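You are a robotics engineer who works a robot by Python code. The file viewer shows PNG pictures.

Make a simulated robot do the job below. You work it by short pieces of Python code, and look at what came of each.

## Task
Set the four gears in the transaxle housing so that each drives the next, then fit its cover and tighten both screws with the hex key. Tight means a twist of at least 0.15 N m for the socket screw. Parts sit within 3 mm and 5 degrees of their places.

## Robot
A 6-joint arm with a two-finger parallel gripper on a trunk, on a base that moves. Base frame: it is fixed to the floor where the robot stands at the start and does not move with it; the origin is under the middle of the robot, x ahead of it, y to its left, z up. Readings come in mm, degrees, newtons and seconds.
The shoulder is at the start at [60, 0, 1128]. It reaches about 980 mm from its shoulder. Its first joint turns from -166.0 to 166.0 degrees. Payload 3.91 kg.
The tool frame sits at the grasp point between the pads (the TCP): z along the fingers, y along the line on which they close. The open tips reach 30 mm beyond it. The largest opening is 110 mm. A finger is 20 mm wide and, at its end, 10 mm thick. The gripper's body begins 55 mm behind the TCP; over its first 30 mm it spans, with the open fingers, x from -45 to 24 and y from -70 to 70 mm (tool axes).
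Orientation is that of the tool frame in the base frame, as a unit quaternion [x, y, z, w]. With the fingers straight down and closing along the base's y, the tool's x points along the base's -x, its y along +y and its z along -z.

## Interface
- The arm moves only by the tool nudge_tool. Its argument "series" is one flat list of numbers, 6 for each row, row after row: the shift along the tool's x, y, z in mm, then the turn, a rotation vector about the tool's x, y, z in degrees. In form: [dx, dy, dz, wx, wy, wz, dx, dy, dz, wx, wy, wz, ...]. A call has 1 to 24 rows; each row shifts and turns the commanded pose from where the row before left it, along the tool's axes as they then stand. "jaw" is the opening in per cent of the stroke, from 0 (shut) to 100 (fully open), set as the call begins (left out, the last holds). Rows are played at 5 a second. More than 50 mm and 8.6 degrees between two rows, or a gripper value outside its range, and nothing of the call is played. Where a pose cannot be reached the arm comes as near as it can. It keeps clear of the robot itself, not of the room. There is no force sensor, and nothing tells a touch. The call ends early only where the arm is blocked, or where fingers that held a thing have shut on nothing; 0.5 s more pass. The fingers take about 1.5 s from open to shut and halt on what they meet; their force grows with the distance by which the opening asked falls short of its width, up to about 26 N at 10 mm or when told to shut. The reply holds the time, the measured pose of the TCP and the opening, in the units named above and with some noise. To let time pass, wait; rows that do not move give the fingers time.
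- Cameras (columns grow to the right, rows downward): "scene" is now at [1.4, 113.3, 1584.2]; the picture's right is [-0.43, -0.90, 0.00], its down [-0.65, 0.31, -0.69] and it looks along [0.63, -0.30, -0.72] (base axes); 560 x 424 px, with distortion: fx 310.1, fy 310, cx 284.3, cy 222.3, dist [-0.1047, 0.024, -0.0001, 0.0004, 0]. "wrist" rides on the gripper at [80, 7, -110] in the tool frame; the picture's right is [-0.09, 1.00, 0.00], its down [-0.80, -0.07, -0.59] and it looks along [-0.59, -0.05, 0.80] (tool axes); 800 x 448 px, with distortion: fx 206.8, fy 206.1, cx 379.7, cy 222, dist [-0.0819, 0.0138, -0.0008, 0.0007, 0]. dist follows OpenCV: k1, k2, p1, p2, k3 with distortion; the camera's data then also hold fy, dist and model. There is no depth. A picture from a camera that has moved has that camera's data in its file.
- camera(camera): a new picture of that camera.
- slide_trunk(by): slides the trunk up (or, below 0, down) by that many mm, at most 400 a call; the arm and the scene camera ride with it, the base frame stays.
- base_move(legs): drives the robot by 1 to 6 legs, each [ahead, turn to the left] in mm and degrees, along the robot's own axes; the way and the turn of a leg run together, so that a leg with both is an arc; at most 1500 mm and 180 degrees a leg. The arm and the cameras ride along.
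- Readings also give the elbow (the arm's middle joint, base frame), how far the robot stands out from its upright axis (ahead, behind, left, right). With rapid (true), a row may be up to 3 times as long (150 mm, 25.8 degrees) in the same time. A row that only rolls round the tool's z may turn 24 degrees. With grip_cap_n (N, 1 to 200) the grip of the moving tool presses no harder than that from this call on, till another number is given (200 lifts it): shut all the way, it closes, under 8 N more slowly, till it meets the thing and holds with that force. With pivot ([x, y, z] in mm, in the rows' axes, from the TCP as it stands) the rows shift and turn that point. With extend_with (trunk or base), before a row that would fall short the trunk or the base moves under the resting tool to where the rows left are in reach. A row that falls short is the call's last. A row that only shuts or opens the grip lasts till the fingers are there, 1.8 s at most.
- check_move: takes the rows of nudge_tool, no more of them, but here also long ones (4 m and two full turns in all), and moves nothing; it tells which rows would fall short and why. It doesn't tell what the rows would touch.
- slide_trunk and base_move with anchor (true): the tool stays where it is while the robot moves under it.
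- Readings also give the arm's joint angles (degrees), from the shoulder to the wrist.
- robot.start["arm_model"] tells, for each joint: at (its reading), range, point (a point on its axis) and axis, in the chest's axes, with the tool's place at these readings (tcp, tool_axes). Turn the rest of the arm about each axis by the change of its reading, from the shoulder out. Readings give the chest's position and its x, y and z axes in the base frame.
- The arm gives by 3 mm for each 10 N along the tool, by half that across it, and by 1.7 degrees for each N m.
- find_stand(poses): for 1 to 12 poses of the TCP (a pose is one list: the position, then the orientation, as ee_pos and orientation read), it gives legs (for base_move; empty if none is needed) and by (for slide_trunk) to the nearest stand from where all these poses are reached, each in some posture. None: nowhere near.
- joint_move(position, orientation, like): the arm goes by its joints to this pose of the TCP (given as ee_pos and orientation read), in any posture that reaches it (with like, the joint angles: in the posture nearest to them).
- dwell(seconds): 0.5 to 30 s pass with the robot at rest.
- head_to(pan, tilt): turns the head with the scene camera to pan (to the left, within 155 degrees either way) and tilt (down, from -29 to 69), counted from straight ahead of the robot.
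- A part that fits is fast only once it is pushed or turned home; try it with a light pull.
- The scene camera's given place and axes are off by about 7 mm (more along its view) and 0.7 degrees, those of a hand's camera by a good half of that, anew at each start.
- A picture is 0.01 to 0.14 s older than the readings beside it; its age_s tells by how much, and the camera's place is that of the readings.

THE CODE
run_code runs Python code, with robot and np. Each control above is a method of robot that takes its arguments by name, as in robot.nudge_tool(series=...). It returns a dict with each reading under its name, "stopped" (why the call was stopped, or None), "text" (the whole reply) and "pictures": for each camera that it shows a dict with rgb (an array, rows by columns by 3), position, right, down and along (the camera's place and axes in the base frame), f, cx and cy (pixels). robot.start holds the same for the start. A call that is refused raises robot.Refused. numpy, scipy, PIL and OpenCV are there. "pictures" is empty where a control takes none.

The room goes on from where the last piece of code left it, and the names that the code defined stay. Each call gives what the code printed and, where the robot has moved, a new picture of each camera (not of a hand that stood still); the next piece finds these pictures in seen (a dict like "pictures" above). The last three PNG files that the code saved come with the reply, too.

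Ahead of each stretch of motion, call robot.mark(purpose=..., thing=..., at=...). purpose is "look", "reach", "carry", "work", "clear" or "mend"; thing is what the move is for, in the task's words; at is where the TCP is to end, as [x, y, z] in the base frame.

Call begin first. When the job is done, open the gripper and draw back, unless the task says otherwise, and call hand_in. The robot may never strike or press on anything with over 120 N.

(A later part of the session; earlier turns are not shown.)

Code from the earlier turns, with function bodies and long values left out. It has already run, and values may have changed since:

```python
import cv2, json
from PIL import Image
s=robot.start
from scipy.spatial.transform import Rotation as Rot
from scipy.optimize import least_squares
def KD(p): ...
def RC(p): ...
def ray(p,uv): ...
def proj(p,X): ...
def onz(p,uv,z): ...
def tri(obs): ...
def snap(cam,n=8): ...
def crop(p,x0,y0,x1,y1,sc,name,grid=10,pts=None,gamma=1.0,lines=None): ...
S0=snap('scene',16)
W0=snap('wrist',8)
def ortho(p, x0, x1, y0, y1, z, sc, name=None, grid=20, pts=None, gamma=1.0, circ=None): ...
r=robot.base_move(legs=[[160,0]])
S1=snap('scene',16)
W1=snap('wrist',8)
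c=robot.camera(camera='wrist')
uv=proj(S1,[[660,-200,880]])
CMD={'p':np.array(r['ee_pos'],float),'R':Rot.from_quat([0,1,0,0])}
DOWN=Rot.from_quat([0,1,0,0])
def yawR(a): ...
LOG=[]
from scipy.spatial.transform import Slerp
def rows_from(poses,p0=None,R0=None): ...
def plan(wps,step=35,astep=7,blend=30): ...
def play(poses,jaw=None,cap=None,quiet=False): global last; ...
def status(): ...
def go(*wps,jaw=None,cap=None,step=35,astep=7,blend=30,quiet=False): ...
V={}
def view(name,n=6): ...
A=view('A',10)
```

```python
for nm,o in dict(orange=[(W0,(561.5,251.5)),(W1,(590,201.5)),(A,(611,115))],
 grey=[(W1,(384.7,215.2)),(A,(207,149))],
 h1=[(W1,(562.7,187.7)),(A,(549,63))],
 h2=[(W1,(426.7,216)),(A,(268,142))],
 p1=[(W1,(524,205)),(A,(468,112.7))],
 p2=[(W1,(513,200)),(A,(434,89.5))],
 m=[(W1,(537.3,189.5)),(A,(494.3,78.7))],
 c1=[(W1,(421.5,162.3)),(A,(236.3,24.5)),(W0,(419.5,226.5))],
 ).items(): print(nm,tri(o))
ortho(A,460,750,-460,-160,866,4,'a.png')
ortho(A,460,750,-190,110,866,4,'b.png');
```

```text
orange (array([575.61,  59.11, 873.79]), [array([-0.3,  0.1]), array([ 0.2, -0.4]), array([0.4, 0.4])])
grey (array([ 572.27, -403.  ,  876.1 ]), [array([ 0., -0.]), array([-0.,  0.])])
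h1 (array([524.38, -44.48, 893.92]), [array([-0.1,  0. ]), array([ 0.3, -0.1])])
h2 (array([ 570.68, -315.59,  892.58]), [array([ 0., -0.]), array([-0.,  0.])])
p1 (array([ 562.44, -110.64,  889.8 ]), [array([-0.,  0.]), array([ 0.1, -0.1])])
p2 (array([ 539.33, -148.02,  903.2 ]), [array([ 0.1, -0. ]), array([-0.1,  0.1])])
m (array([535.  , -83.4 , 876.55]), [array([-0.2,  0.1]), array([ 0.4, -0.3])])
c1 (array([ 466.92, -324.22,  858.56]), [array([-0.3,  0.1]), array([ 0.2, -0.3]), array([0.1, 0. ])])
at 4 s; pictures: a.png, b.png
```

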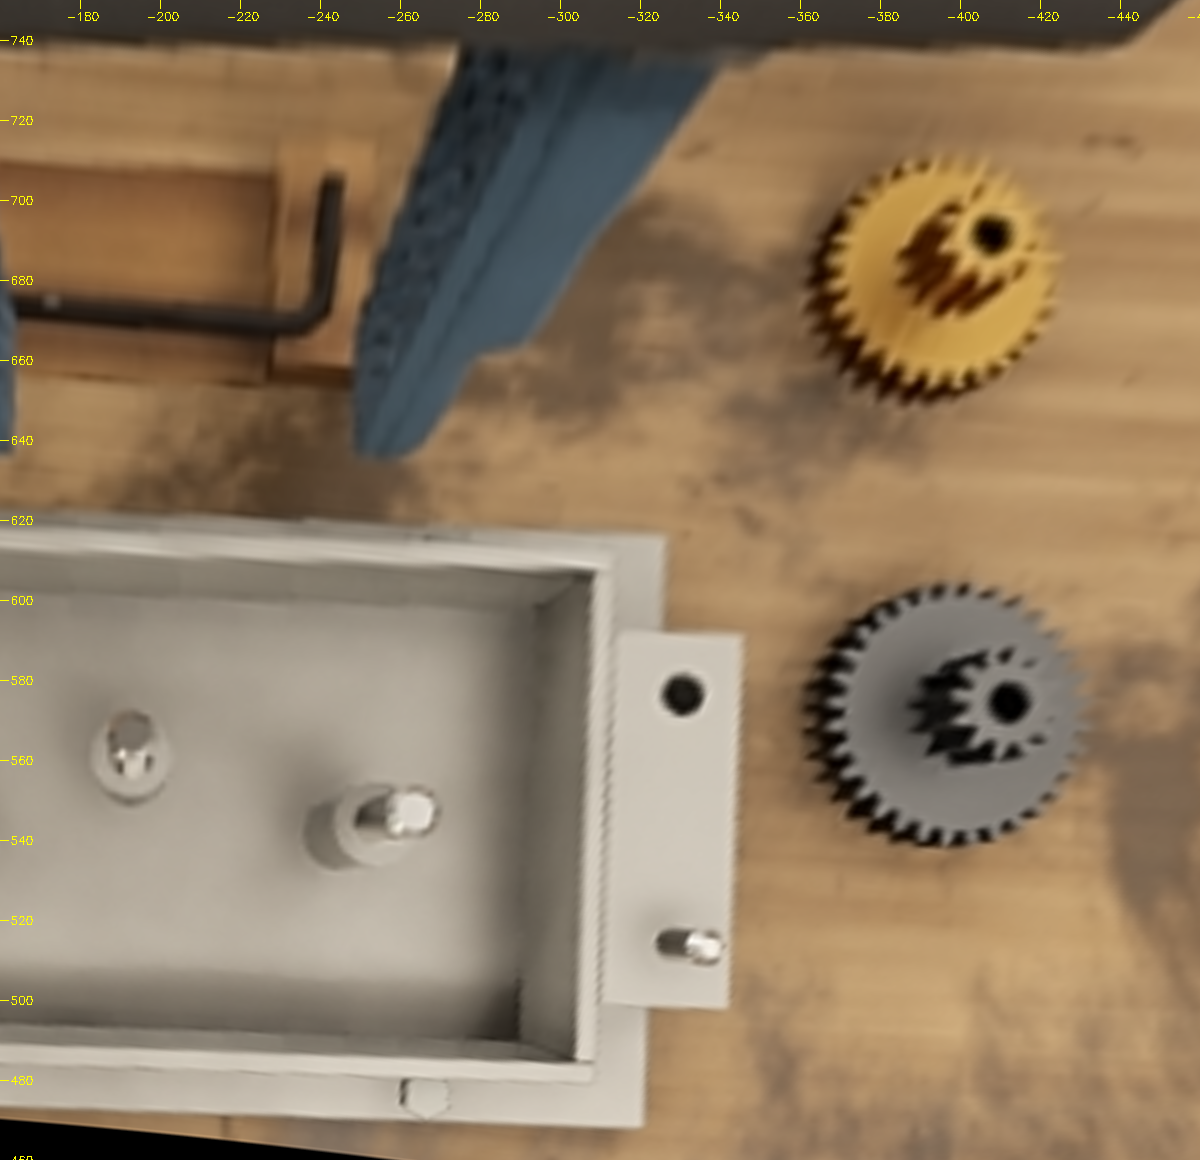

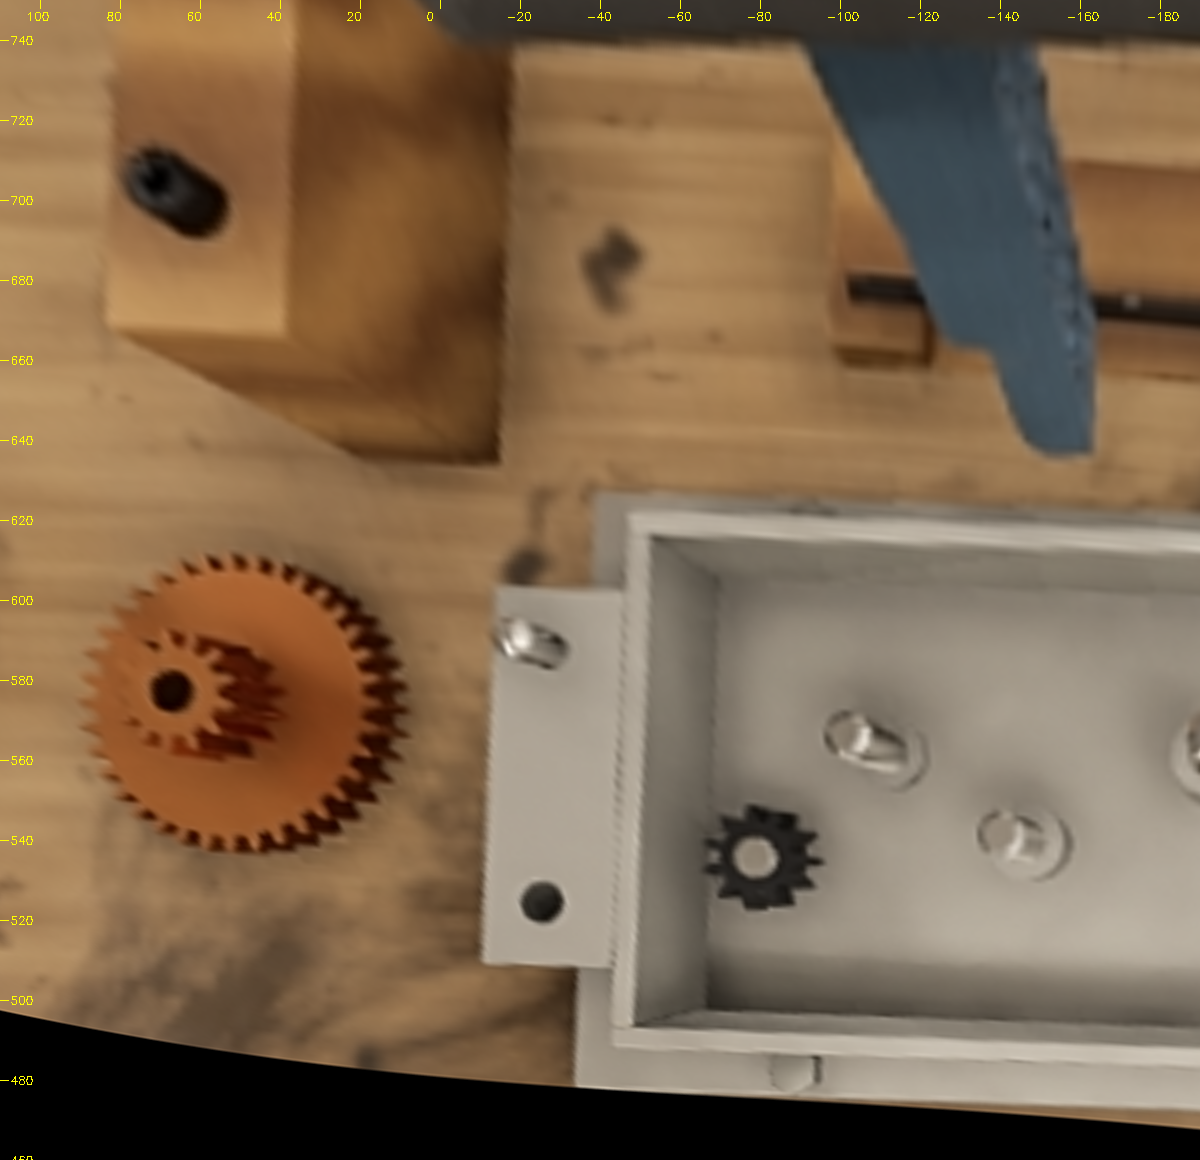

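```python
def fromortho(p,xy,z0,z):
    o=np.array(p['position']);X=np.array([xy[0],xy[1],z0]); return o+(X-o)*(z-o[2])/(z0-o[2])
yel=fromortho(A,(691.5,-408),866,875);print(yel)
robot.mark(purpose='reach',thing='yellow gear',at=[yel[0],yel[1],896])
go(([yel[0],yel[1],955],yawR(25)),step=45)
B=view('B',10)
crop(B,280,100,480,240,7,'a.png',grid=10)
ortho(B,640,730,-445,-355,875,10,'b.png',grid=10);
```

```text
[ 685.37 -400.08  875.  ]
t 6.1 ee [ 685.7 -399.8  954.7] err [ 0.33  0.28 -0.3 ] rot [-0.02  0.11 -0.04] open 49.5 q [40.5, 46.1, 0.0, 85.7, 0.0, 48.2, -65.6]
at 6 s; pictures: scene, wrist, a.png, b.png
```

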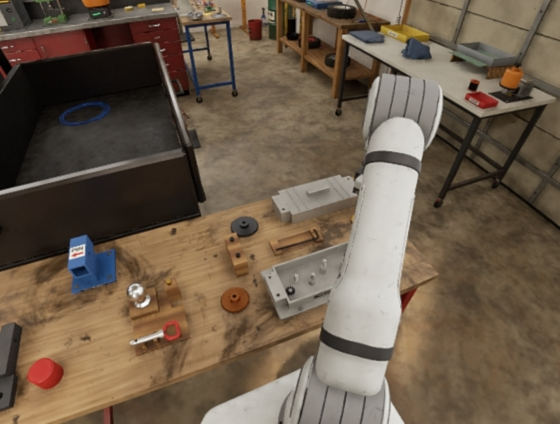

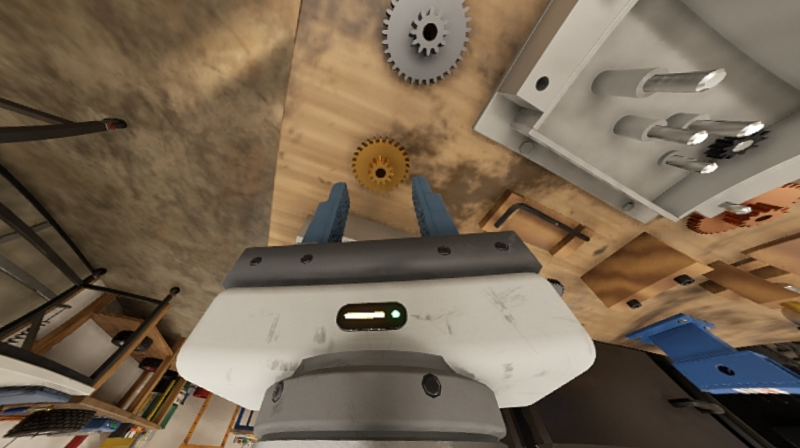

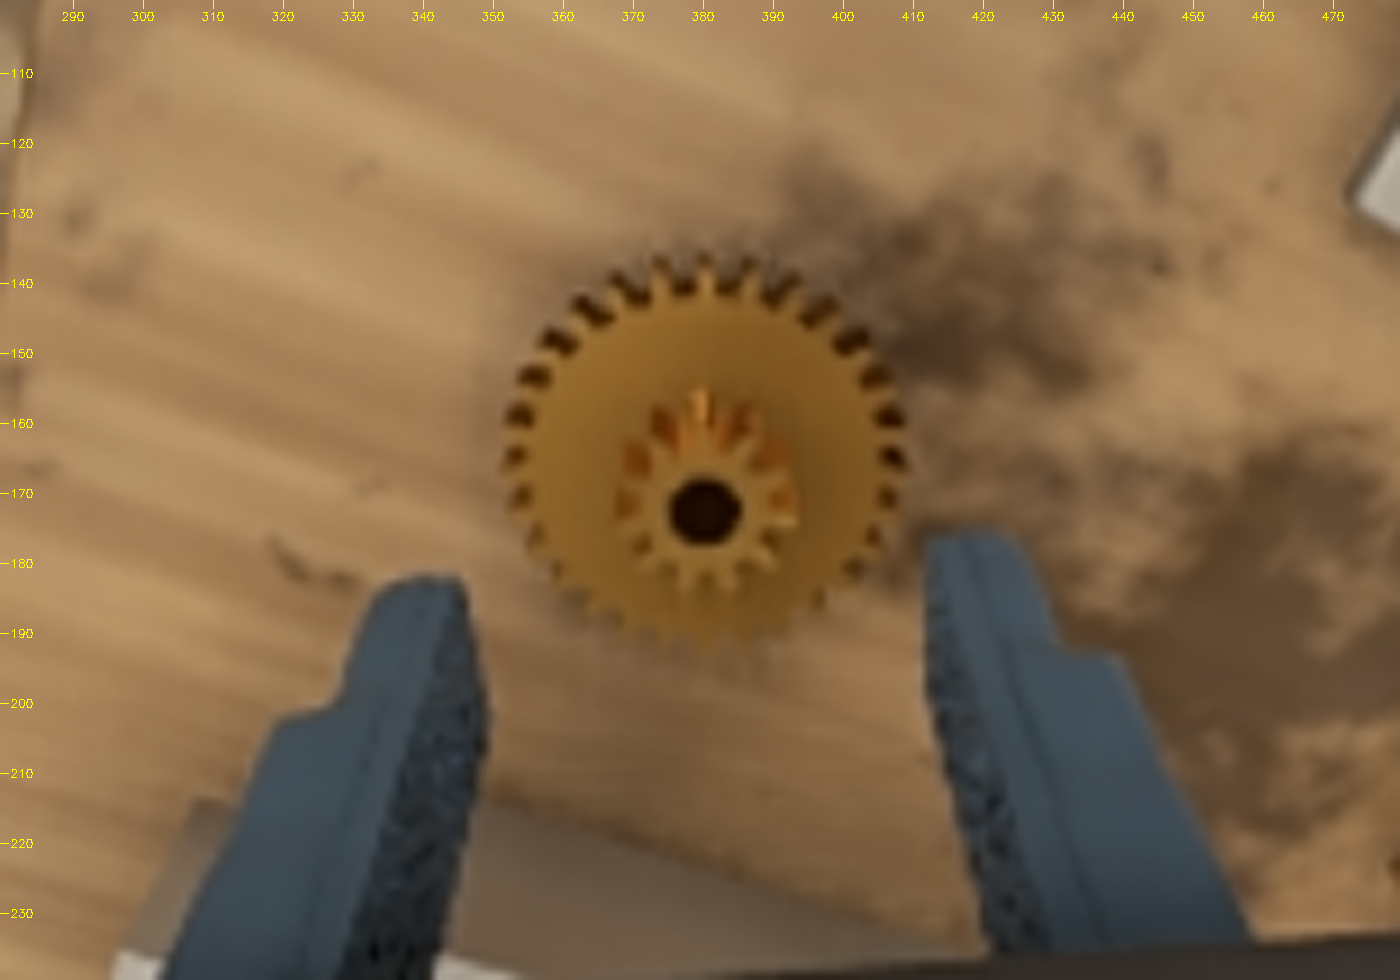

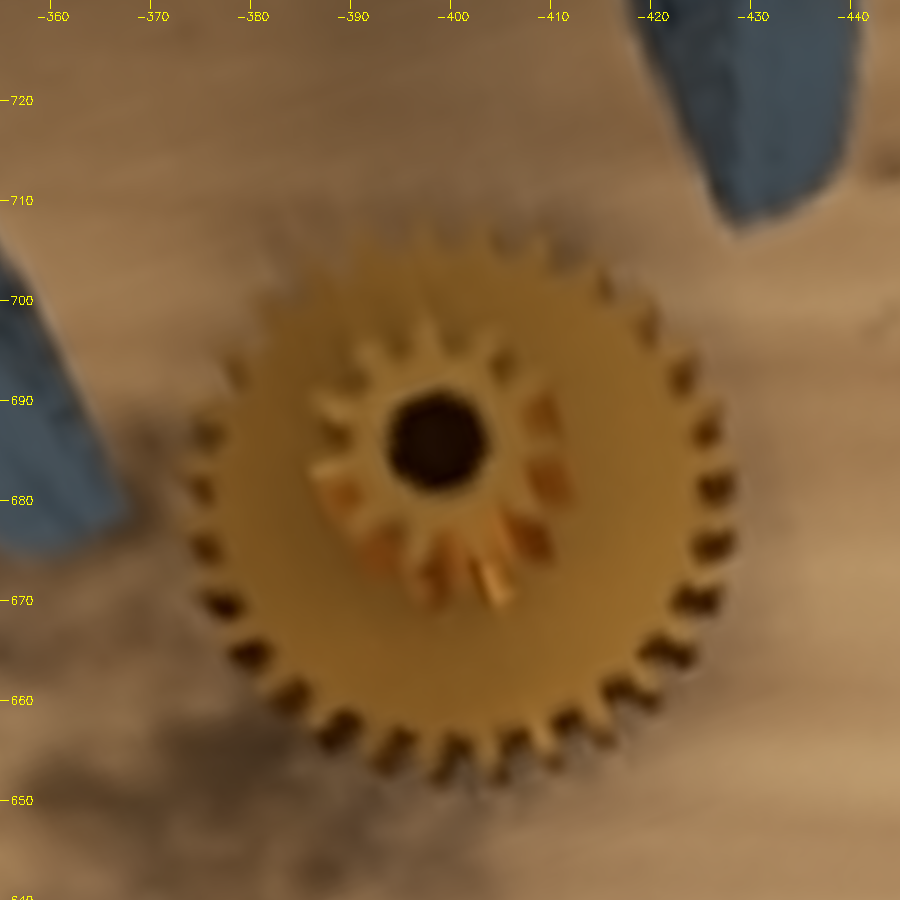

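```python
W0['cmd']=(np.array(s['ee_pos']),DOWN);W1['cmd']=(np.array(r['ee_pos']),DOWN)
for n_,p in [('W0',W0),('W1',W1),('A',A),('B',B)]:
    P_,R_=p['cmd']; print(n_,R_.inv().apply(p['position']-P_), np.degrees((R_.inv()*Rot.from_matrix(RC(p))).as_rotvec()))
crop(W0,240,160,540,255,5,'a.png',grid=10,gamma=0.8)
crop(B,380,0,800,260,4,'b.png',grid=20)
ortho(B,530,615,-445,-360,875,10,'c.png',grid=10);
```

```text
W0 [  78.7    7.6 -110.2] [-27.58 -30.21  91.48]
W1 [  78.7    6.9 -110.2] [-27.62 -30.08  91.52]
A [  79.8    6.8 -110.2] [-27.41 -30.3   91.66]
B [  79.2     7.78 -109.8 ] [-27.57 -30.16  91.46]
at 6 s; pictures: a.png, b.png, c.png
```

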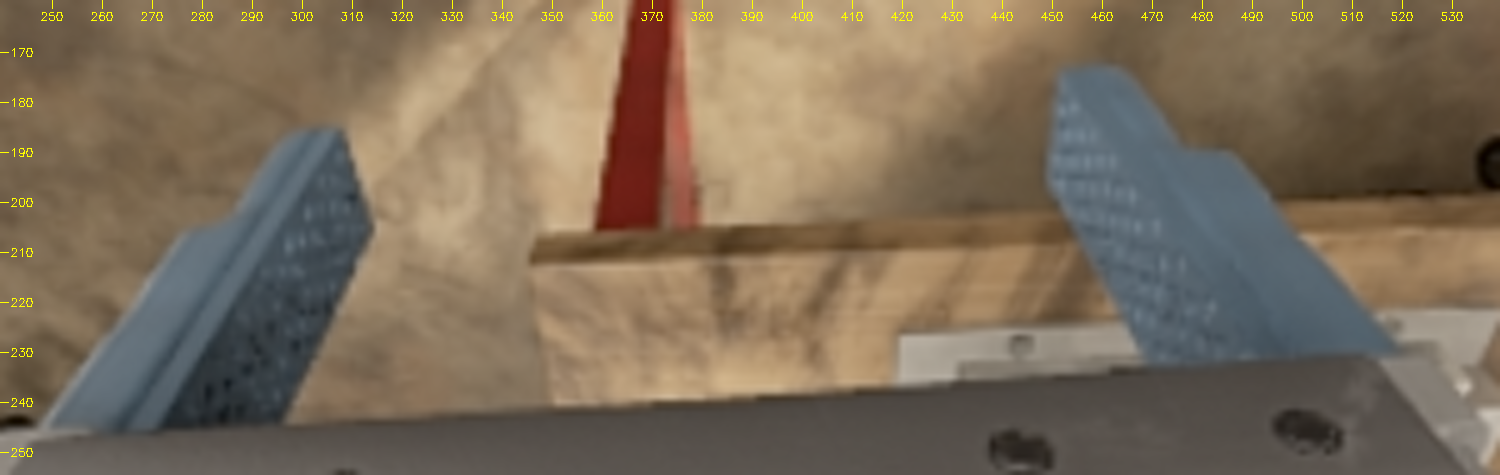

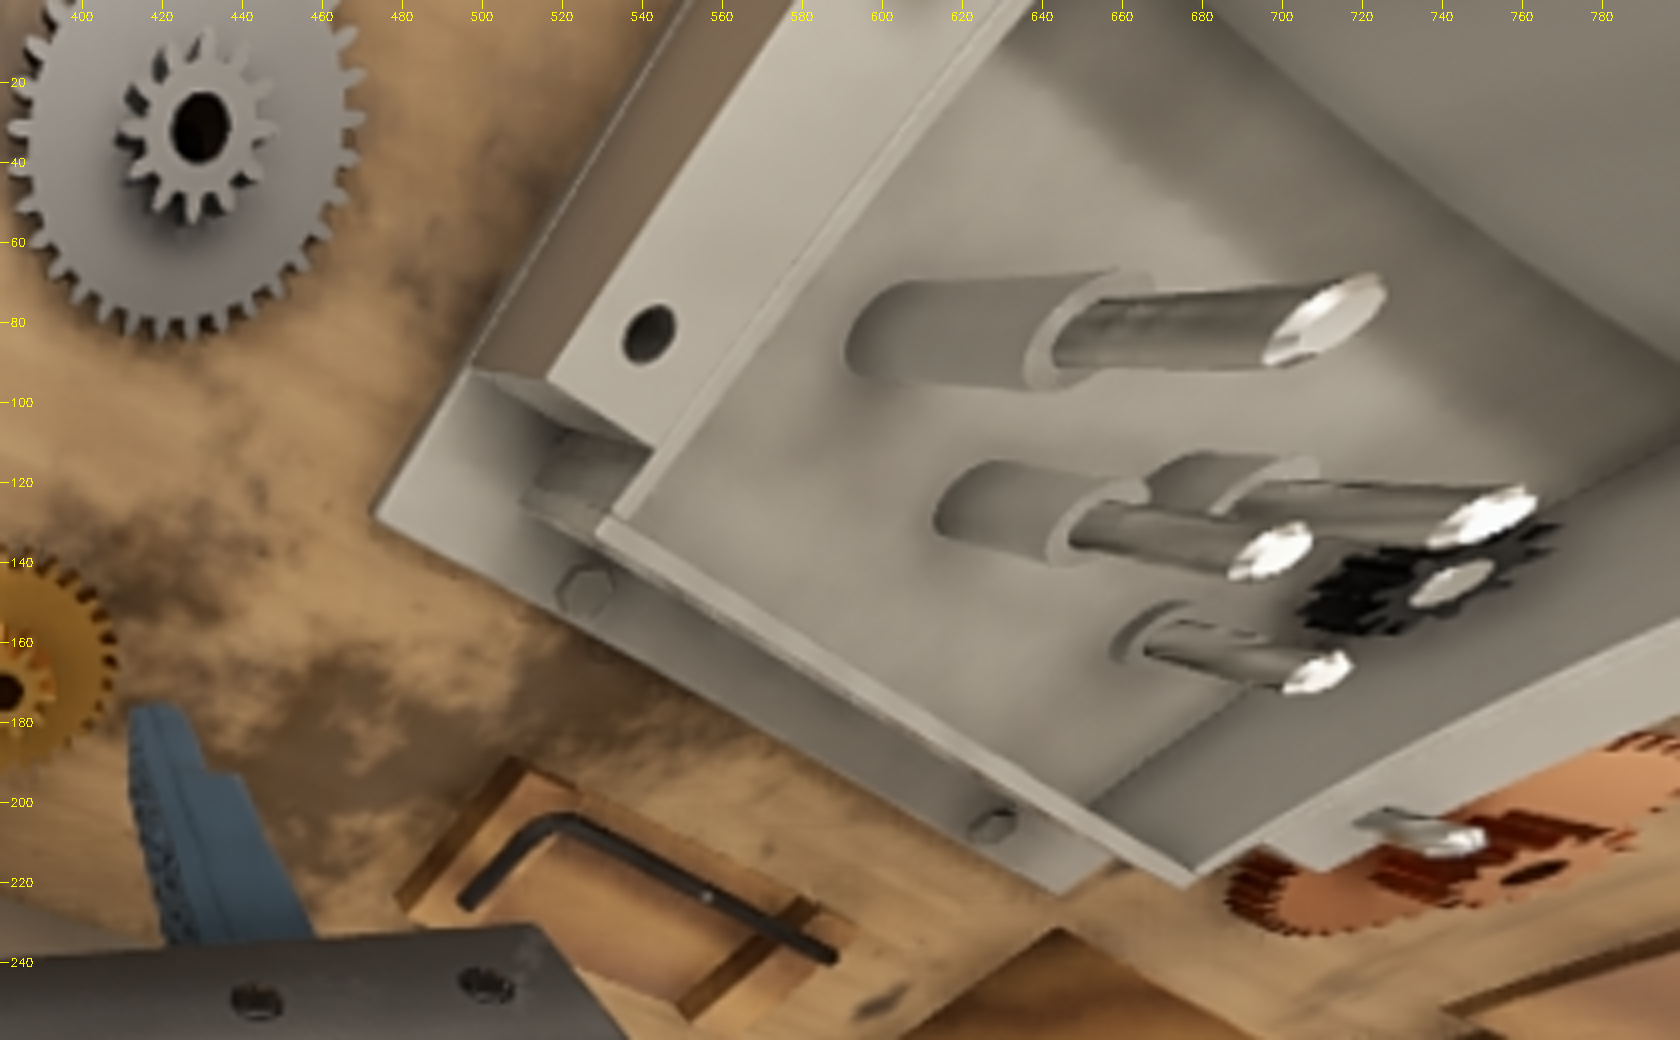

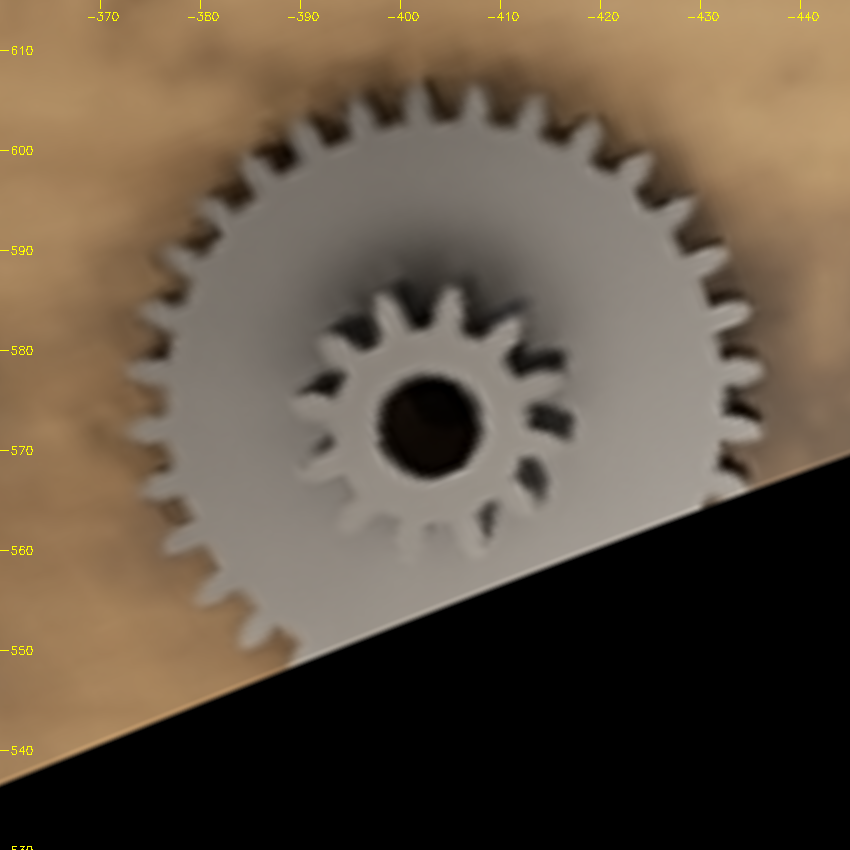

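```python
from scipy.ndimage import map_coordinates, gaussian_filter, gaussian_filter1d
V['W0']=W0;V['W1']=W1
MT=np.array([79.6,7.3,-110.1]); MR=Rot.from_rotvec(np.radians([-27.58,-30.21,91.48]))
CAL=np.zeros(6)
def toolpose(p):
    R=Rot.from_matrix(RC(p))*MR.inv(); return np.array(p['position'])-R.apply(MT),R
def camfrom(p,P,R,cal=None):
    cal=CAL if cal is None else cal
    q=dict(p); Rc=(R*Rot.from_rotvec(np.radians(cal[3:]))*MR).as_matrix()
    q['position']=P+R.apply(MT+cal[:3]); q['right'],q['down'],q['along']=Rc.T; return q
def cc(p,cal=None):
    if isinstance(p,str): p=V[p]
    return camfrom(p,*toolpose(p),cal)
def gray(p): return np.asarray(p['rgb'],np.float32).mean(2)
def samp(p,X,g=None):
    X=np.asarray(X); uv=proj(p,X.reshape(-1,3)); g=gray(p) if g is None else g
    return map_coordinates(g,[uv[:,1],uv[:,0]],order=3,mode='nearest').reshape(X.shape[:-1])
def circlefit(p,uv,z,r,sign=1,w=2.0,th=None,it=3):
    c=onz(p,[uv],z)[0]; g=gray(p)
    th=np.radians(np.arange(0,360,6.) if th is None else np.array(th,float))
    d=np.c_[np.cos(th),np.sin(th),0*th]
    for _ in range(it):
        rs=np.arange(r-w,r+w,0.05)
        I=samp(p,c+d[:,None,:]*rs[None,:,None],g)
        G=np.gradient(gaussian_filter1d(I,4,axis=1,mode='nearest'),axis=1); G=G*sign if sign else abs(G)
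        k=G.argmax(1); E=c[:2]+d[:,:2]*rs[k][:,None]
        f=least_squares(lambda x:np.linalg.norm(E-x[:2],axis=1)-x[2],[c[0],c[1],r],loss='soft_l1',f_scale=0.15)
        c=np.r_[f.x[:2],z]; r=f.x[2]
    return proj(p,c)[0],c,r,np.median(abs(f.fun))
OBS={}
def addc(name,view_,uv,z,r,sign=1,**k):
    u,c,rr,e=circlefit(cc(view_),uv,z,r,sign,**k); OBS.setdefault(name,{})[view_]=u; print(name,view_,u,c,round(rr,2),round(e,2))
addc('orange','W1',(590,201.5),875,5.2);addc('orange','A',(611,115),875,5.2);addc('orange','B',(763,217.5),875,5.2)
addc('grey','W1',(384.7,215.2),875,5.2);addc('grey','A',(207,149),875,5.2);addc('grey','B',(430,31.5),875,5.2)
addc('yellow','A',proj(A,yel)[0],875,5.2);addc('yellow','B',(380.2,172.7),875,5.2)
addc('h1','W1',(562.7,187.7),893,4.6);addc('h1','A',(549,63),893,4.6)
addc('h2','W1',(426.7,216),893,4.6);addc('h2','A',(268,142),893,4.6);addc('h2','B',(542,83),893,4.6)
addc('m','W1',(537.3,189.5),876,5,-1);addc('m','A',(494.3,78.7),876,5,-1);addc('m','B',(742.3,145.3),876,5,-1)
for k,o in OBS.items(): print(k,tri([(cc(v),u) for v,u in o.items()]))
for z in (853,):
    a=ortho(cc('A'),440,760,-500,-200,z,2); b=ortho(cc('B'),440,760,-500,-200,z,2); w=ortho(cc('W1'),440,760,-500,-200,z,2)
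    Image.fromarray(np.clip(np.hstack([a,b,w]),0,255).astype(np.uint8)).save('a.png')
```

```text
orange W1 [590.3  201.75] [576.47  58.72 875.  ] 4.85 0.16
orange A [611.12 115.36] [575.34  57.53 875.  ] 5.1 0.11
orange B [762.95 217.8 ] [574.04  67.21 875.  ] 5.11 0.25
grey W1 [384.74 215.35] [ 573.49 -403.    875.  ] 4.42 0.25
grey A [206.95 149.09] [ 572.54 -404.08  875.  ] 4.88 0.15
grey B [429.67  31.62] [ 572.35 -402.92  875.  ] 5.16 0.05
yellow A [250.72 224.19] [ 685.14 -399.96  875.  ] 4.71 0.16
yellow B [380.24 172.83] [ 685.85 -398.6   875.  ] 5.01 0.1
h1 W1 [562.75 187.71] [524.94 -43.21 893.  ] 4.36 0.19
h1 A [548.98  63.26] [524.64 -44.01 893.  ] 4.59 0.08
h2 W1 [426.54 216.23] [ 570.95 -315.99  893.  ] 4.03 0.15
h2 A [267.88 142.02] [ 570.58 -315.47  893.  ] 4.48 0.1
h2 B [541.88  83.32] [ 571.05 -315.34  893.  ] 4.71 0.05
m W1 [537.09 189.5 ] [535.17 -83.   876.  ] 5.09 0.2
m A [494.32  78.76] [535.28 -83.46 876.  ] 5.0 0.2
m B [742.19 145.57] [534.98 -80.08 876.  ] 5.23 0.2
orange (array([574.44,  53.96, 879.19]), [array([-0.1,  0.3]), array([ 0.8, -0. ]), array([-0.7, -0.8])])
grey (array([ 572.49, -403.01,  876.23]), [array([-0. , -0.1]), array([0.1, 0.2]), array([ 0.1, -0.1])])
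yellow (array([ 684.86, -398.93,  876.22]), [array([0.1, 0.3]), array([ 0. , -0.5])])
h1 (array([524.55, -44.21, 893.7 ]), [array([-0.2,  0. ]), array([ 0.3, -0.1])])
h2 (array([ 570.88, -315.65,  892.97]), [array([ 0.2, -0. ]), array([-0. ,  0.3]), array([-0.2, -0.4])])
m (array([535.19, -83.66, 877.23]), [array([0.1, 0.3]), array([ 0.4, -0.1]), array([-0.4, -0.8])])
at 6 s; pictures: a.png
```

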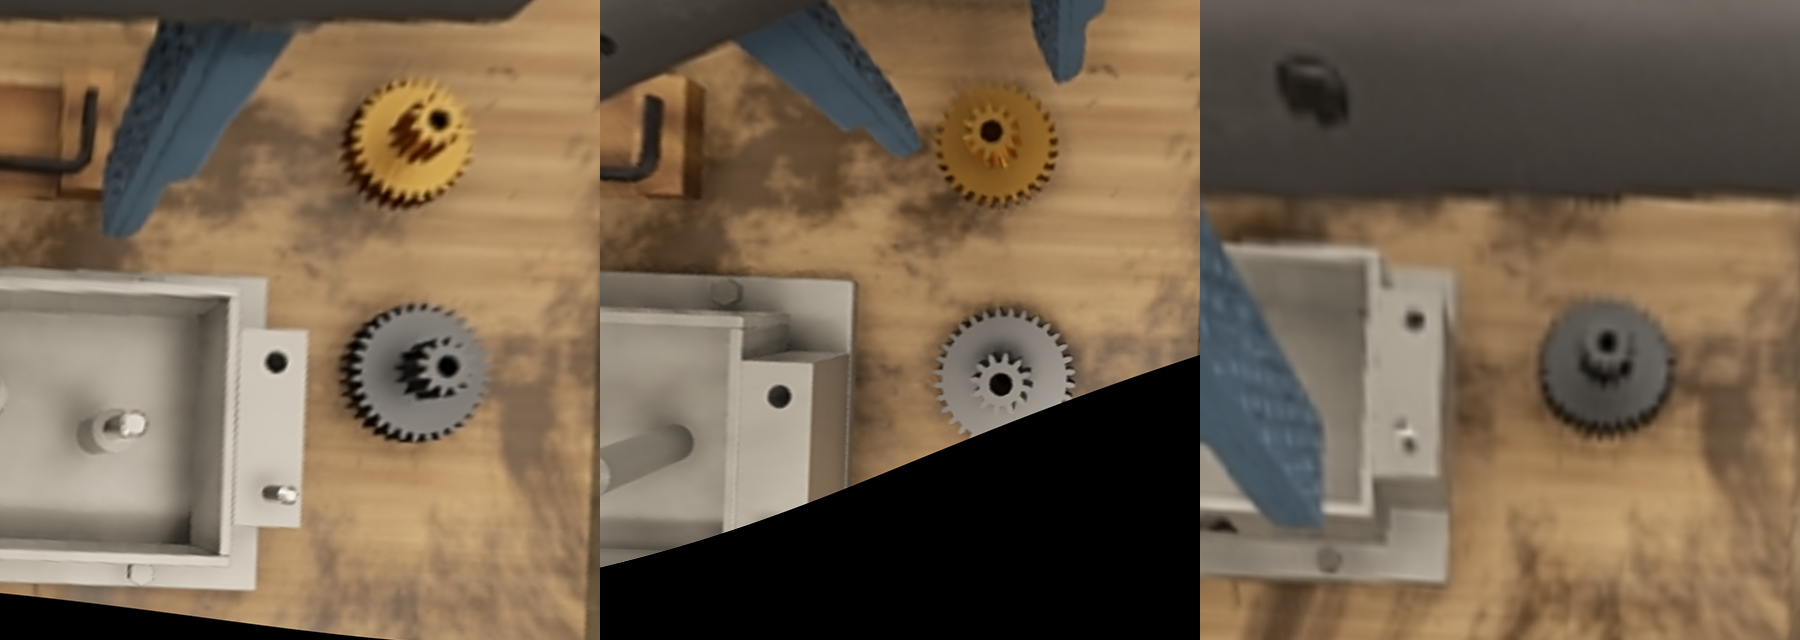

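```python
def robotmask(p):
    im=np.asarray(p['rgb'],np.float32); m=np.zeros(im.shape[:2],np.uint8)
    cv2.fillPoly(m,[np.array([(236,243),(518,226),(548,262),(600,345),(600,448),(172,448),(172,355),(215,275)])],1)
    blue=(im[...,2]>im[...,0]*0.98).astype(np.uint8); m|=blue
    return cv2.dilate(m,np.ones((5,5),np.uint8))
ZT=853.
BOXES={'housing':(462,630,-335,-28,70),'block':(630,770,-18,32,80),'stand':(650,720,-255,-95,25),'cover':(735,900,-480,-160,85),
 'yellow':(650,720,-434,-364,25),'grey':(535,610,-440,-366,25),'orange':(533,617,14,98,25),'big':(770,875,-112,-8,25),'misc':(520,900,100,600,120)}
def freemask(name,extra=None):
    p=cc(name); m=robotmask(p)
    for b in BOXES.values():
        for z in np.linspace(0,b[4],6):
            t=np.linspace(0,1,12)[:,None]; cs=np.array([[b[0],b[2]],[b[1],b[2]],[b[1],b[3]],[b[0],b[3]],[b[0],b[2]]])
            X=np.vstack([cs[i]+(cs[i+1]-cs[i])*t for i in range(4)]); X=np.c_[X,np.full(len(X),ZT+z)]
            c=(X-p['position'])@RC(p); ok=(c[:,2]>0.3*np.linalg.norm(c,axis=1))
            if ok.sum()>2: cv2.fillPoly(m,[proj(p,X[ok]).astype(np.int32)],1)
    if 'mask' in V[name]: m|=V[name]['mask']
    m[:3]=1;m[-3:]=1;m[:,:3]=1;m[:,-3:]=1
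    return m
TOBS={}
def tablematch(names,h=18):
    TOBS.clear(); cams={n:cc(n) for n in names}; ms={n:freemask(n) for n in names}; gs={n:np.log(gray(cams[n])+10) for n in names}
    gx,gy=np.meshgrid(np.arange(-h,h+.1,1.),np.arange(-h,h+.1,1.),indexing='ij'); G=np.stack([gx,gy,0*gx],-1)
    def nrm(a):
        a=gaussian_filter(a,1.2); a=a-gaussian_filter(a,6); return (a-a.mean())/(a.std()+1e-9),a.std()
    for x in np.arange(455,890,24):
        for y in np.arange(-465,95,24):
            X=np.array([x,y,ZT]); ok=[]
            for n in names:
                p=cams[n]; c=(X-p['position'])@RC(p); d=X-p['position']
                if c[2]<0.4*np.linalg.norm(c) or -d[2]<0.5*np.linalg.norm(d): continue
                uv=proj(p,(X+G[::4,::4]*1.1).reshape(-1,3))
                if uv.min()<0 or uv[:,0].max()>799 or uv[:,1].max()>447: continue
                if ms[n][uv[:,1].astype(int),uv[:,0].astype(int)].any(): continue
                ok.append((c[2],n))
            if len(ok)<2: continue
            ok.sort(); ref=ok[0][1]
            def patch(n,d):
                uv=proj(cams[n],(X+G+np.r_[d,0]).reshape(-1,3)).astype(np.float32)
                return map_coordinates(gs[n],[uv[:,1],uv[:,0]],order=1).reshape(gx.shape)
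            T,sd=nrm(patch(ref,[0,0])); a,b=np.gradient(T); ev=np.linalg.eigvalsh([[(a*a).mean(),(a*b).mean()],[(a*b).mean(),(b*b).mean()]])
            if sd<0.015 or ev[0]/ev[1]<0.25: continue
            o={ref:proj(cams[ref],X)[0]}
            for _,n in ok[1:]:
                f=least_squares(lambda d:(nrm(patch(n,d))[0]-T).ravel(),[0.1,0.1],diff_step=0.05,x_scale=1,max_nfev=15,jac=lambda d:np.stack([((nrm(patch(n,d+e))[0]-nrm(patch(n,d-e))[0])/0.6).ravel() for e in np.eye(2)*0.3],1))
                if (f.fun**2).mean()<0.12 and np.abs(f.x).max()<6: o[n]=proj(cams[n],X+np.r_[f.x,0])[0]
            if len(o)>1: TOBS[(x,y)]=o
    print(len(TOBS),{n:sum(n in o for o in TOBS.values()) for n in names})
tablematch(['W1','A','B'])
zs=[tri([(cc(v),u) for v,u in o.items()])[0] for o in TOBS.values()]
print(np.array(zs))
def toolcam(p,cal=None): return camfrom(p,np.zeros(3),Rot.identity(),cal)
FING=[((10,-55.1,30),(308.3,185)),((-10,-55.1,30),(314.5,205)),((10,55.1,30),(451.3,173)),((-10,55.1,30),(449,196)),
      ((10,-24.75,30),(346.3,182)),((-10,-24.75,30),(349.7,202.5)),((10,24.75,30),(411.7,176)),((-10,24.75,30),(411.8,197.5))]
f=least_squares(lambda x:(proj(toolcam(A,np.r_[x,0,0,0]),[a for a,b in FING])-np.array([b for a,b in FING])).ravel(),[0,0,0]);print(f.x,f.fun)
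```

```text
6 {'W1': 6, 'A': 6, 'B': 0}
[[ 478.99 -465.88  852.32]
 [ 479.07 -441.52  852.64]
 [ 479.06 -417.53  852.59]
 [ 503.05 -465.83  852.35]
 [ 503.15 -441.5   852.71]
 [ 503.05 -417.41  852.64]]
[-3.83 -0.4  -5.18] [-0.25 -0.64  0.37  0.98  0.25 -0.32 -0.17 -0.14 -0.04 -1.07  0.95  0.65 -0.49 -0.37 -0.57  1.07]
at 6 s; pictures: none, as the robot has not moved
```

```python
def tablematch(names,h=14,stepg=16,thr=0.35):
    TOBS.clear(); cams={n:cc(n) for n in names}; ms={n:V[n].setdefault('fm',None) for n in names}
    for n in names:
        if ms[n] is None: ms[n]=V[n]['fm']=freemask(n)
    gs={n:np.log(gray(cams[n])+10) for n in names}
    H=h+6
    xs=np.arange(400,920.);ys=np.arange(-520,140.)
    GX,GY=np.meshgrid(xs,ys,indexing='ij'); XX=np.c_[GX.ravel(),GY.ravel(),np.full(GX.size,ZT)]
    O={};OK={};DEP={}
    for n in names:
        p=cams[n]; uv=proj(p,XX).astype(np.float32); c=(XX-p['position'])@RC(p); d=XX-p['position']; L=np.linalg.norm(d,axis=1)
        u=uv[:,0].reshape(GX.shape);v=uv[:,1].reshape(GX.shape)
        ok=(cv2.remap(ms[n],u,v,cv2.INTER_NEAREST,borderValue=1)==0)&((c[:,2]>0.42*L)&(-d[:,2]>0.5*L)).reshape(GX.shape)
        ok&=(GX>432+0.04*(GY-100)+6)&(GY>-487-0.04*(GX-410)+6)&(GX<880)
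        a=cv2.remap(gs[n],u,v,cv2.INTER_CUBIC); w=ok.astype(np.float32)
        O[n]=(gaussian_filter(a*w,1.3)/(gaussian_filter(w,1.3)+1e-6)-gaussian_filter(a*w,6)/(gaussian_filter(w,6)+1e-6))*w
        OK[n]=cv2.erode(ok.astype(np.uint8),np.ones((2*h+3,2*h+3),np.uint8)); DEP[n]=(c[:,2]*L/-d[:,2]).reshape(GX.shape)
    for i in range(H,len(xs)-H,stepg):
        for j in range(H,len(ys)-H,stepg):
            ok=sorted((DEP[n][i,j],n) for n in names if OK[n][i,j])
            if len(ok)<2: continue
            ref=ok[0][1]; T=O[ref][i-h:i+h+1,j-h:j+h+1]; a,b=np.gradient(T); ev=np.linalg.eigvalsh([[(a*a).mean(),(a*b).mean()],[(a*b).mean(),(b*b).mean()]])
            if T.std()<0.012 or ev[0]/ev[1]<0.25: continue
            X=np.array([xs[i],ys[j],ZT]); o={ref:proj(cams[ref],X)[0]}
            for _,n in ok[1:]:
                C=cv2.matchTemplate(O[n][i-H:i+H+1,j-H:j+H+1].astype(np.float32),T.astype(np.float32),cv2.TM_CCOEFF_NORMED)
                a,b=np.unravel_index(C.argmax(),C.shape)
                if C.max()<1-thr/2 or min(a,b)<1 or max(a,b)>11: continue
                g=np.array([C[a+1,b]-C[a-1,b],C[a,b+1]-C[a,b-1]])/2; hxy=(C[a+1,b+1]+C[a-1,b-1]-C[a+1,b-1]-C[a-1,b+1])/4
                d=np.array([a-6,b-6])-np.linalg.solve([[C[a+1,b]+C[a-1,b]-2*C[a,b],hxy],[hxy,C[a,b+1]+C[a,b-1]-2*C[a,b]]],g)
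                o[n]=proj(cams[n],X+np.r_[d,0])[0]
            if len(o)>1: TOBS[(xs[i],ys[j])]=o
    print(len(TOBS),{n:sum(n in o for o in TOBS.values()) for n in names})
PTS={};DV={}
def BA(fing=True,sp=0.15,sr=0.03,skip=()):
    global CAL,ZT
    names=sorted({v for o in list(OBS.values())+list(TOBS.values()) for v in o}); keys=[k for k,o in OBS.items() if len(o)>1 and k not in skip]
    tp={n:toolpose(V[n]) for n in names}; tk=list(TOBS)
    data={}
    for n in names:
        ids=[i for i,k in enumerate(keys) if n in OBS[k]]+[len(keys)+i for i,k in enumerate(tk) if n in TOBS[k]]
        uv=[OBS[k][n] for k in keys if n in OBS[k]]+[TOBS[k][n] for k in tk if n in TOBS[k]]
        data[n]=(np.array(ids,int),np.array(uv).reshape(-1,2))
    N=len(keys)+len(tk)
    def fun(x,out=False):
        cal=x[:6];zt=x[6]; cams={}; Am=np.zeros((N,3,3));bm=np.zeros((N,3))
        for i,n in enumerate(names):
            e=x[9+6*i:15+6*i]; P,R=tp[n]; cams[n]=c=camfrom(V[n],P+e[:3],Rot.from_rotvec(np.radians(e[3:]))*R,cal)
            ids,uv=data[n]
            if not len(ids): continue
            d=ray(c,uv); w=(d[:,2]*200/(c['position'][2]-880))**2; M=(np.eye(3)-d[:,:,None]*d[:,None,:])*w[:,None,None]
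            Am[ids]+=M; bm[ids]+=M@c['position']
        Am[len(keys):,2,2]+=1e3; bm[len(keys):,2]+=1e3*zt
        X=np.linalg.solve(Am,bm[...,None])[...,0]
        res={n:proj(cams[n],X[data[n][0]])-data[n][1] for n in names}
        if out: return X,res
        rr=[res[n].ravel()/0.2 for n in names]+[cal[:3]/3.5,cal[3:]/0.35,(x[9:].reshape(-1,6)/np.r_[[sp]*3,[sr]*3]).ravel()]
        F=np.array([a for a,b in FING],float)*[x[7]/10,1,1]+[0,0,x[8]]
        rr+=[(proj(toolcam(A,cal),F)-np.array([b for a,b in FING])).ravel()/(0.5 if fing else 1e3),[(x[7]-10)/2,x[8]/0.7]]
        return np.concatenate(rr)
    f=least_squares(fun,np.r_[CAL,ZT,9.5,0,np.zeros(6*len(names))],loss='soft_l1',f_scale=2,diff_step=None)
    sd=np.sqrt(np.diag(np.linalg.inv(f.jac.T@f.jac))); X,res=fun(f.x,True)
    print('cal',f.x[:9],'sd',sd[:9],'cost',f.cost)
    for i,n in enumerate(names): DV[n]=f.x[9+6*i:15+6*i]; print(n,len(res[n]),'rms %.2f'%np.sqrt((res[n]**2).mean()),DV[n])
    for i,k in enumerate(keys): PTS[k]=X[i]; print(k,X[i])
    CAL=f.x[:6];ZT=f.x[6]
tablematch(['W0','W1','A','B'])
BA(False);BA(True)
```

```text
31 {'W0': 17, 'W1': 31, 'A': 12, 'B': 2}
cal [  0.88   0.21   0.04   0.21  -0.12  -0.12 852.94  10.     0.  ] sd [0.95 0.79 3.32 0.09 0.07 0.06 3.35 2.   0.7 ] cost 18.530352132043664
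A 18 rms 0.05 [-0.05  0.04  0.1   0.01  0.01  0.04]
B 7 rms 0.12 [ 0.   -0.   -0.2  -0.05 -0.01  0.01]
W0 17 rms 0.09 [ 0.11  0.13 -0.01  0.03 -0.02 -0.02]
W1 36 rms 0.08 [-0.06 -0.18  0.09  0.01  0.01 -0.03]
orange [573.44  53.61 877.59]
grey [ 572.5  -403.98  876.63]
yellow [ 684.76 -399.47  876.92]
h1 [523.72 -44.83 892.87]
h2 [ 570.64 -316.5   892.79]
m [534.49 -84.12 875.83]
cal [ -3.44  -0.43  -4.95   0.08  -0.11  -0.18 857.83   9.45   0.18] sd [0.33 0.26 0.86 0.08 0.06 0.05 0.92 0.18 0.7 ] cost 34.89101208729844
A 18 rms 0.07 [-0.22  0.21  0.2   0.03  0.02  0.04]
B 7 rms 0.12 [ 0.01 -0.3  -0.22 -0.1  -0.02  0.02]
W0 17 rms 0.08 [ 0.13  0.11  0.01  0.02 -0.03 -0.02]
W1 36 rms 0.09 [ 0.05 -0.07  0.01  0.01 -0.   -0.04]
orange [577.1   53.27 883.87]
grey [ 576.57 -402.9   882.2 ]
yellow [ 688.41 -398.22  882.52]
h1 [527.61 -45.11 898.99]
h2 [ 574.66 -315.8   898.6 ]
m [538.38 -84.34 882.06]
at 6 s; pictures: none, as the robot has not moved
```

```python
def outline(N,ph,dense=False):
    rp=N*1.0
    prof=[(rp-2.3,1.45),(rp-1.2,1.45),(rp,1.3),(rp+1,0.9),(rp+1.8,0.45)]
    pts=[]
    for k in range(N):
        a=np.radians(ph+360*k/N); e=np.array([np.cos(a),np.sin(a)]); t=np.array([-e[1],e[0]])
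        pts+=[r_*e-w*t for r_,w in prof]+[r_*e+w*t for r_,w in prof[::-1]]
    return np.array(pts)
def edgescore(p,g,c,z,N,ph,sector=None):
    o=outline(N,ph); o2=np.roll(o,-1,0); m=(o+o2)/2; t=o2-o; L=np.linalg.norm(t,axis=1); n=np.c_[t[:,1],-t[:,0]]/L[:,None]
    if sector is not None:
        a=(np.degrees(np.arctan2(m[:,1],m[:,0]))-sector[0])%360; L=L*(a<(sector[1]-sector[0]))
    def S(q):
        uv=proj(p,np.c_[q+c[:2],np.full(len(q),z)]); return map_coordinates(g,[uv[:,1],uv[:,0]],order=3,prefilter=False,mode='nearest'),(uv[:,1]>1)
    a,ok=S(m-0.4*n); b,_=S(m+0.4*n)
    return ((a-b)*L*ok).sum()/(L*ok).sum()
def gearfit(p,c,z,Ns,free='z',sector=None,show=True):
    g=gray(p); best=[]
    from scipy.optimize import minimize
    c=np.array(c,float)
    for N in Ns:
        phs=np.arange(0,360/N,360/N/10); ph=phs[np.argmax([edgescore(p,g,c,z,N,a,sector) for a in phs])]
        if free=='z': F=lambda x:(c,z+x[1],N,ph+x[0]);n=2
        elif free=='xy': F=lambda x:(c[:2]+x[1:3],z,N,ph+x[0]);n=3
        else: F=lambda x:(c,z,N,ph+x[0]);n=1
        f=minimize(lambda x:-edgescore(p,g,*F(x),sector),np.zeros(n),method='Nelder-Mead',options=dict(initial_simplex=np.vstack([np.zeros(n),np.eye(n)*0.6]),xatol=0.01,fatol=1e-3))
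        best.append((-f.fun,)+F(f.x))
        if show: print('N',N,'score %.2f'%-f.fun,F(f.x)[0],'z %.2f'%F(f.x)[1],'ph %.2f'%F(f.x)[3])
    return max(best,key=lambda b:b[0])[1:]
def showgears(p,gs,name,m=8,sc=10,gamma=0.8,extra=[]):
    L=[proj(p,np.c_[np.vstack([outline(N,ph),outline(N,ph)[:1]])+np.array(c)[:2],np.full(N*10+1,z)]) for c,z,N,ph in gs]+[proj(p,e) for e in extra]
    a=np.vstack(L); x0,y0=np.maximum(a.min(0)-m,0).astype(int); x1,y1=(a.max(0)+m).astype(int)
    crop(p,x0,y0,x1,y1,sc,name,lines=L,gamma=gamma)
def ring(c,r,z=None):
    t=np.linspace(0,2*np.pi,49); return np.c_[c[0]+r*np.cos(t),c[1]+r*np.sin(t),np.full(49,c[2] if z is None else z)]
b=cc('B');a=cc('A')
yp=gearfit(b,PTS['yellow'],882.4,[10,11,12]); yw=gearfit(b,PTS['yellow'],867,[26,27,28])
gp=gearfit(b,PTS['grey'],882.4,[11,12,13]); gw=gearfit(b,PTS['grey'],867,[31,32,33])
mp=gearfit(a,PTS['m'],880,[11,12,13,14])
op=gearfit(a,PTS['orange'],883.5,[11,12,13,14]); ow=gearfit(a,PTS['orange'],868,[35,36,37,38])
showgears(b,[yp,yw],'a.png',sc=12);showgears(a,[mp],'b.png',sc=16);showgears(a,[op,ow],'c.png')
```

```text
N 10 score 4.64 [ 688.41 -398.22  882.52] z 879.87 ph 21.77
N 11 score 8.29 [ 688.41 -398.22  882.52] z 883.05 ph 6.45
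N 12 score 5.40 [ 688.41 -398.22  882.52] z 879.66 ph 7.68
N 26 score 6.71 [ 688.41 -398.22  882.52] z 862.94 ph 5.61
N 27 score 8.58 [ 688.41 -398.22  882.52] z 866.48 ph -0.38
N 28 score 8.89 [ 688.41 -398.22  882.52] z 870.12 ph 6.85
N 11 score 24.48 [ 576.57 -402.9   882.2 ] z 878.01 ph 27.07
N 12 score 29.40 [ 576.57 -402.9   882.2 ] z 883.51 ph 21.20
N 13 score 11.30 [ 576.57 -402.9   882.2 ] z 877.46 ph 29.48
N 31 score 20.77 [ 576.57 -402.9   882.2 ] z 863.87 ph 7.46
N 32 score 28.45 [ 576.57 -402.9   882.2 ] z 869.46 ph 6.04
N 33 score 9.20 [ 576.57 -402.9   882.2 ] z 865.80 ph 9.13
N 11 score 3.16 [538.38 -84.34 882.06] z 872.19 ph 24.42
N 12 score -0.36 [538.38 -84.34 882.06] z 874.03 ph 17.44
N 13 score 3.56 [538.38 -84.34 882.06] z 876.71 ph 5.02
N 14 score 0.11 [538.38 -84.34 882.06] z 881.22 ph 23.90
N 11 score 9.63 [577.1   53.27 883.87] z 880.90 ph -3.58
N 12 score 10.70 [577.1   53.27 883.87] z 881.80 ph 17.85
N 13 score 11.41 [577.1   53.27 883.87] z 882.91 ph 8.41
N 14 score 9.01 [577.1   53.27 883.87] z 884.22 ph 1.85
N 35 score 11.54 [577.1   53.27 883.87] z 868.38 ph 3.71
N 36 score 9.91 [577.1   53.27 883.87] z 869.60 ph 1.05
N 37 score 1.19 [577.1   53.27 883.87] z 867.60 ph 3.62
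N 38 score 0.43 [577.1   53.27 883.87] z 866.80 ph 4.98
at 6 s; pictures: a.png, b.png, c.png
```

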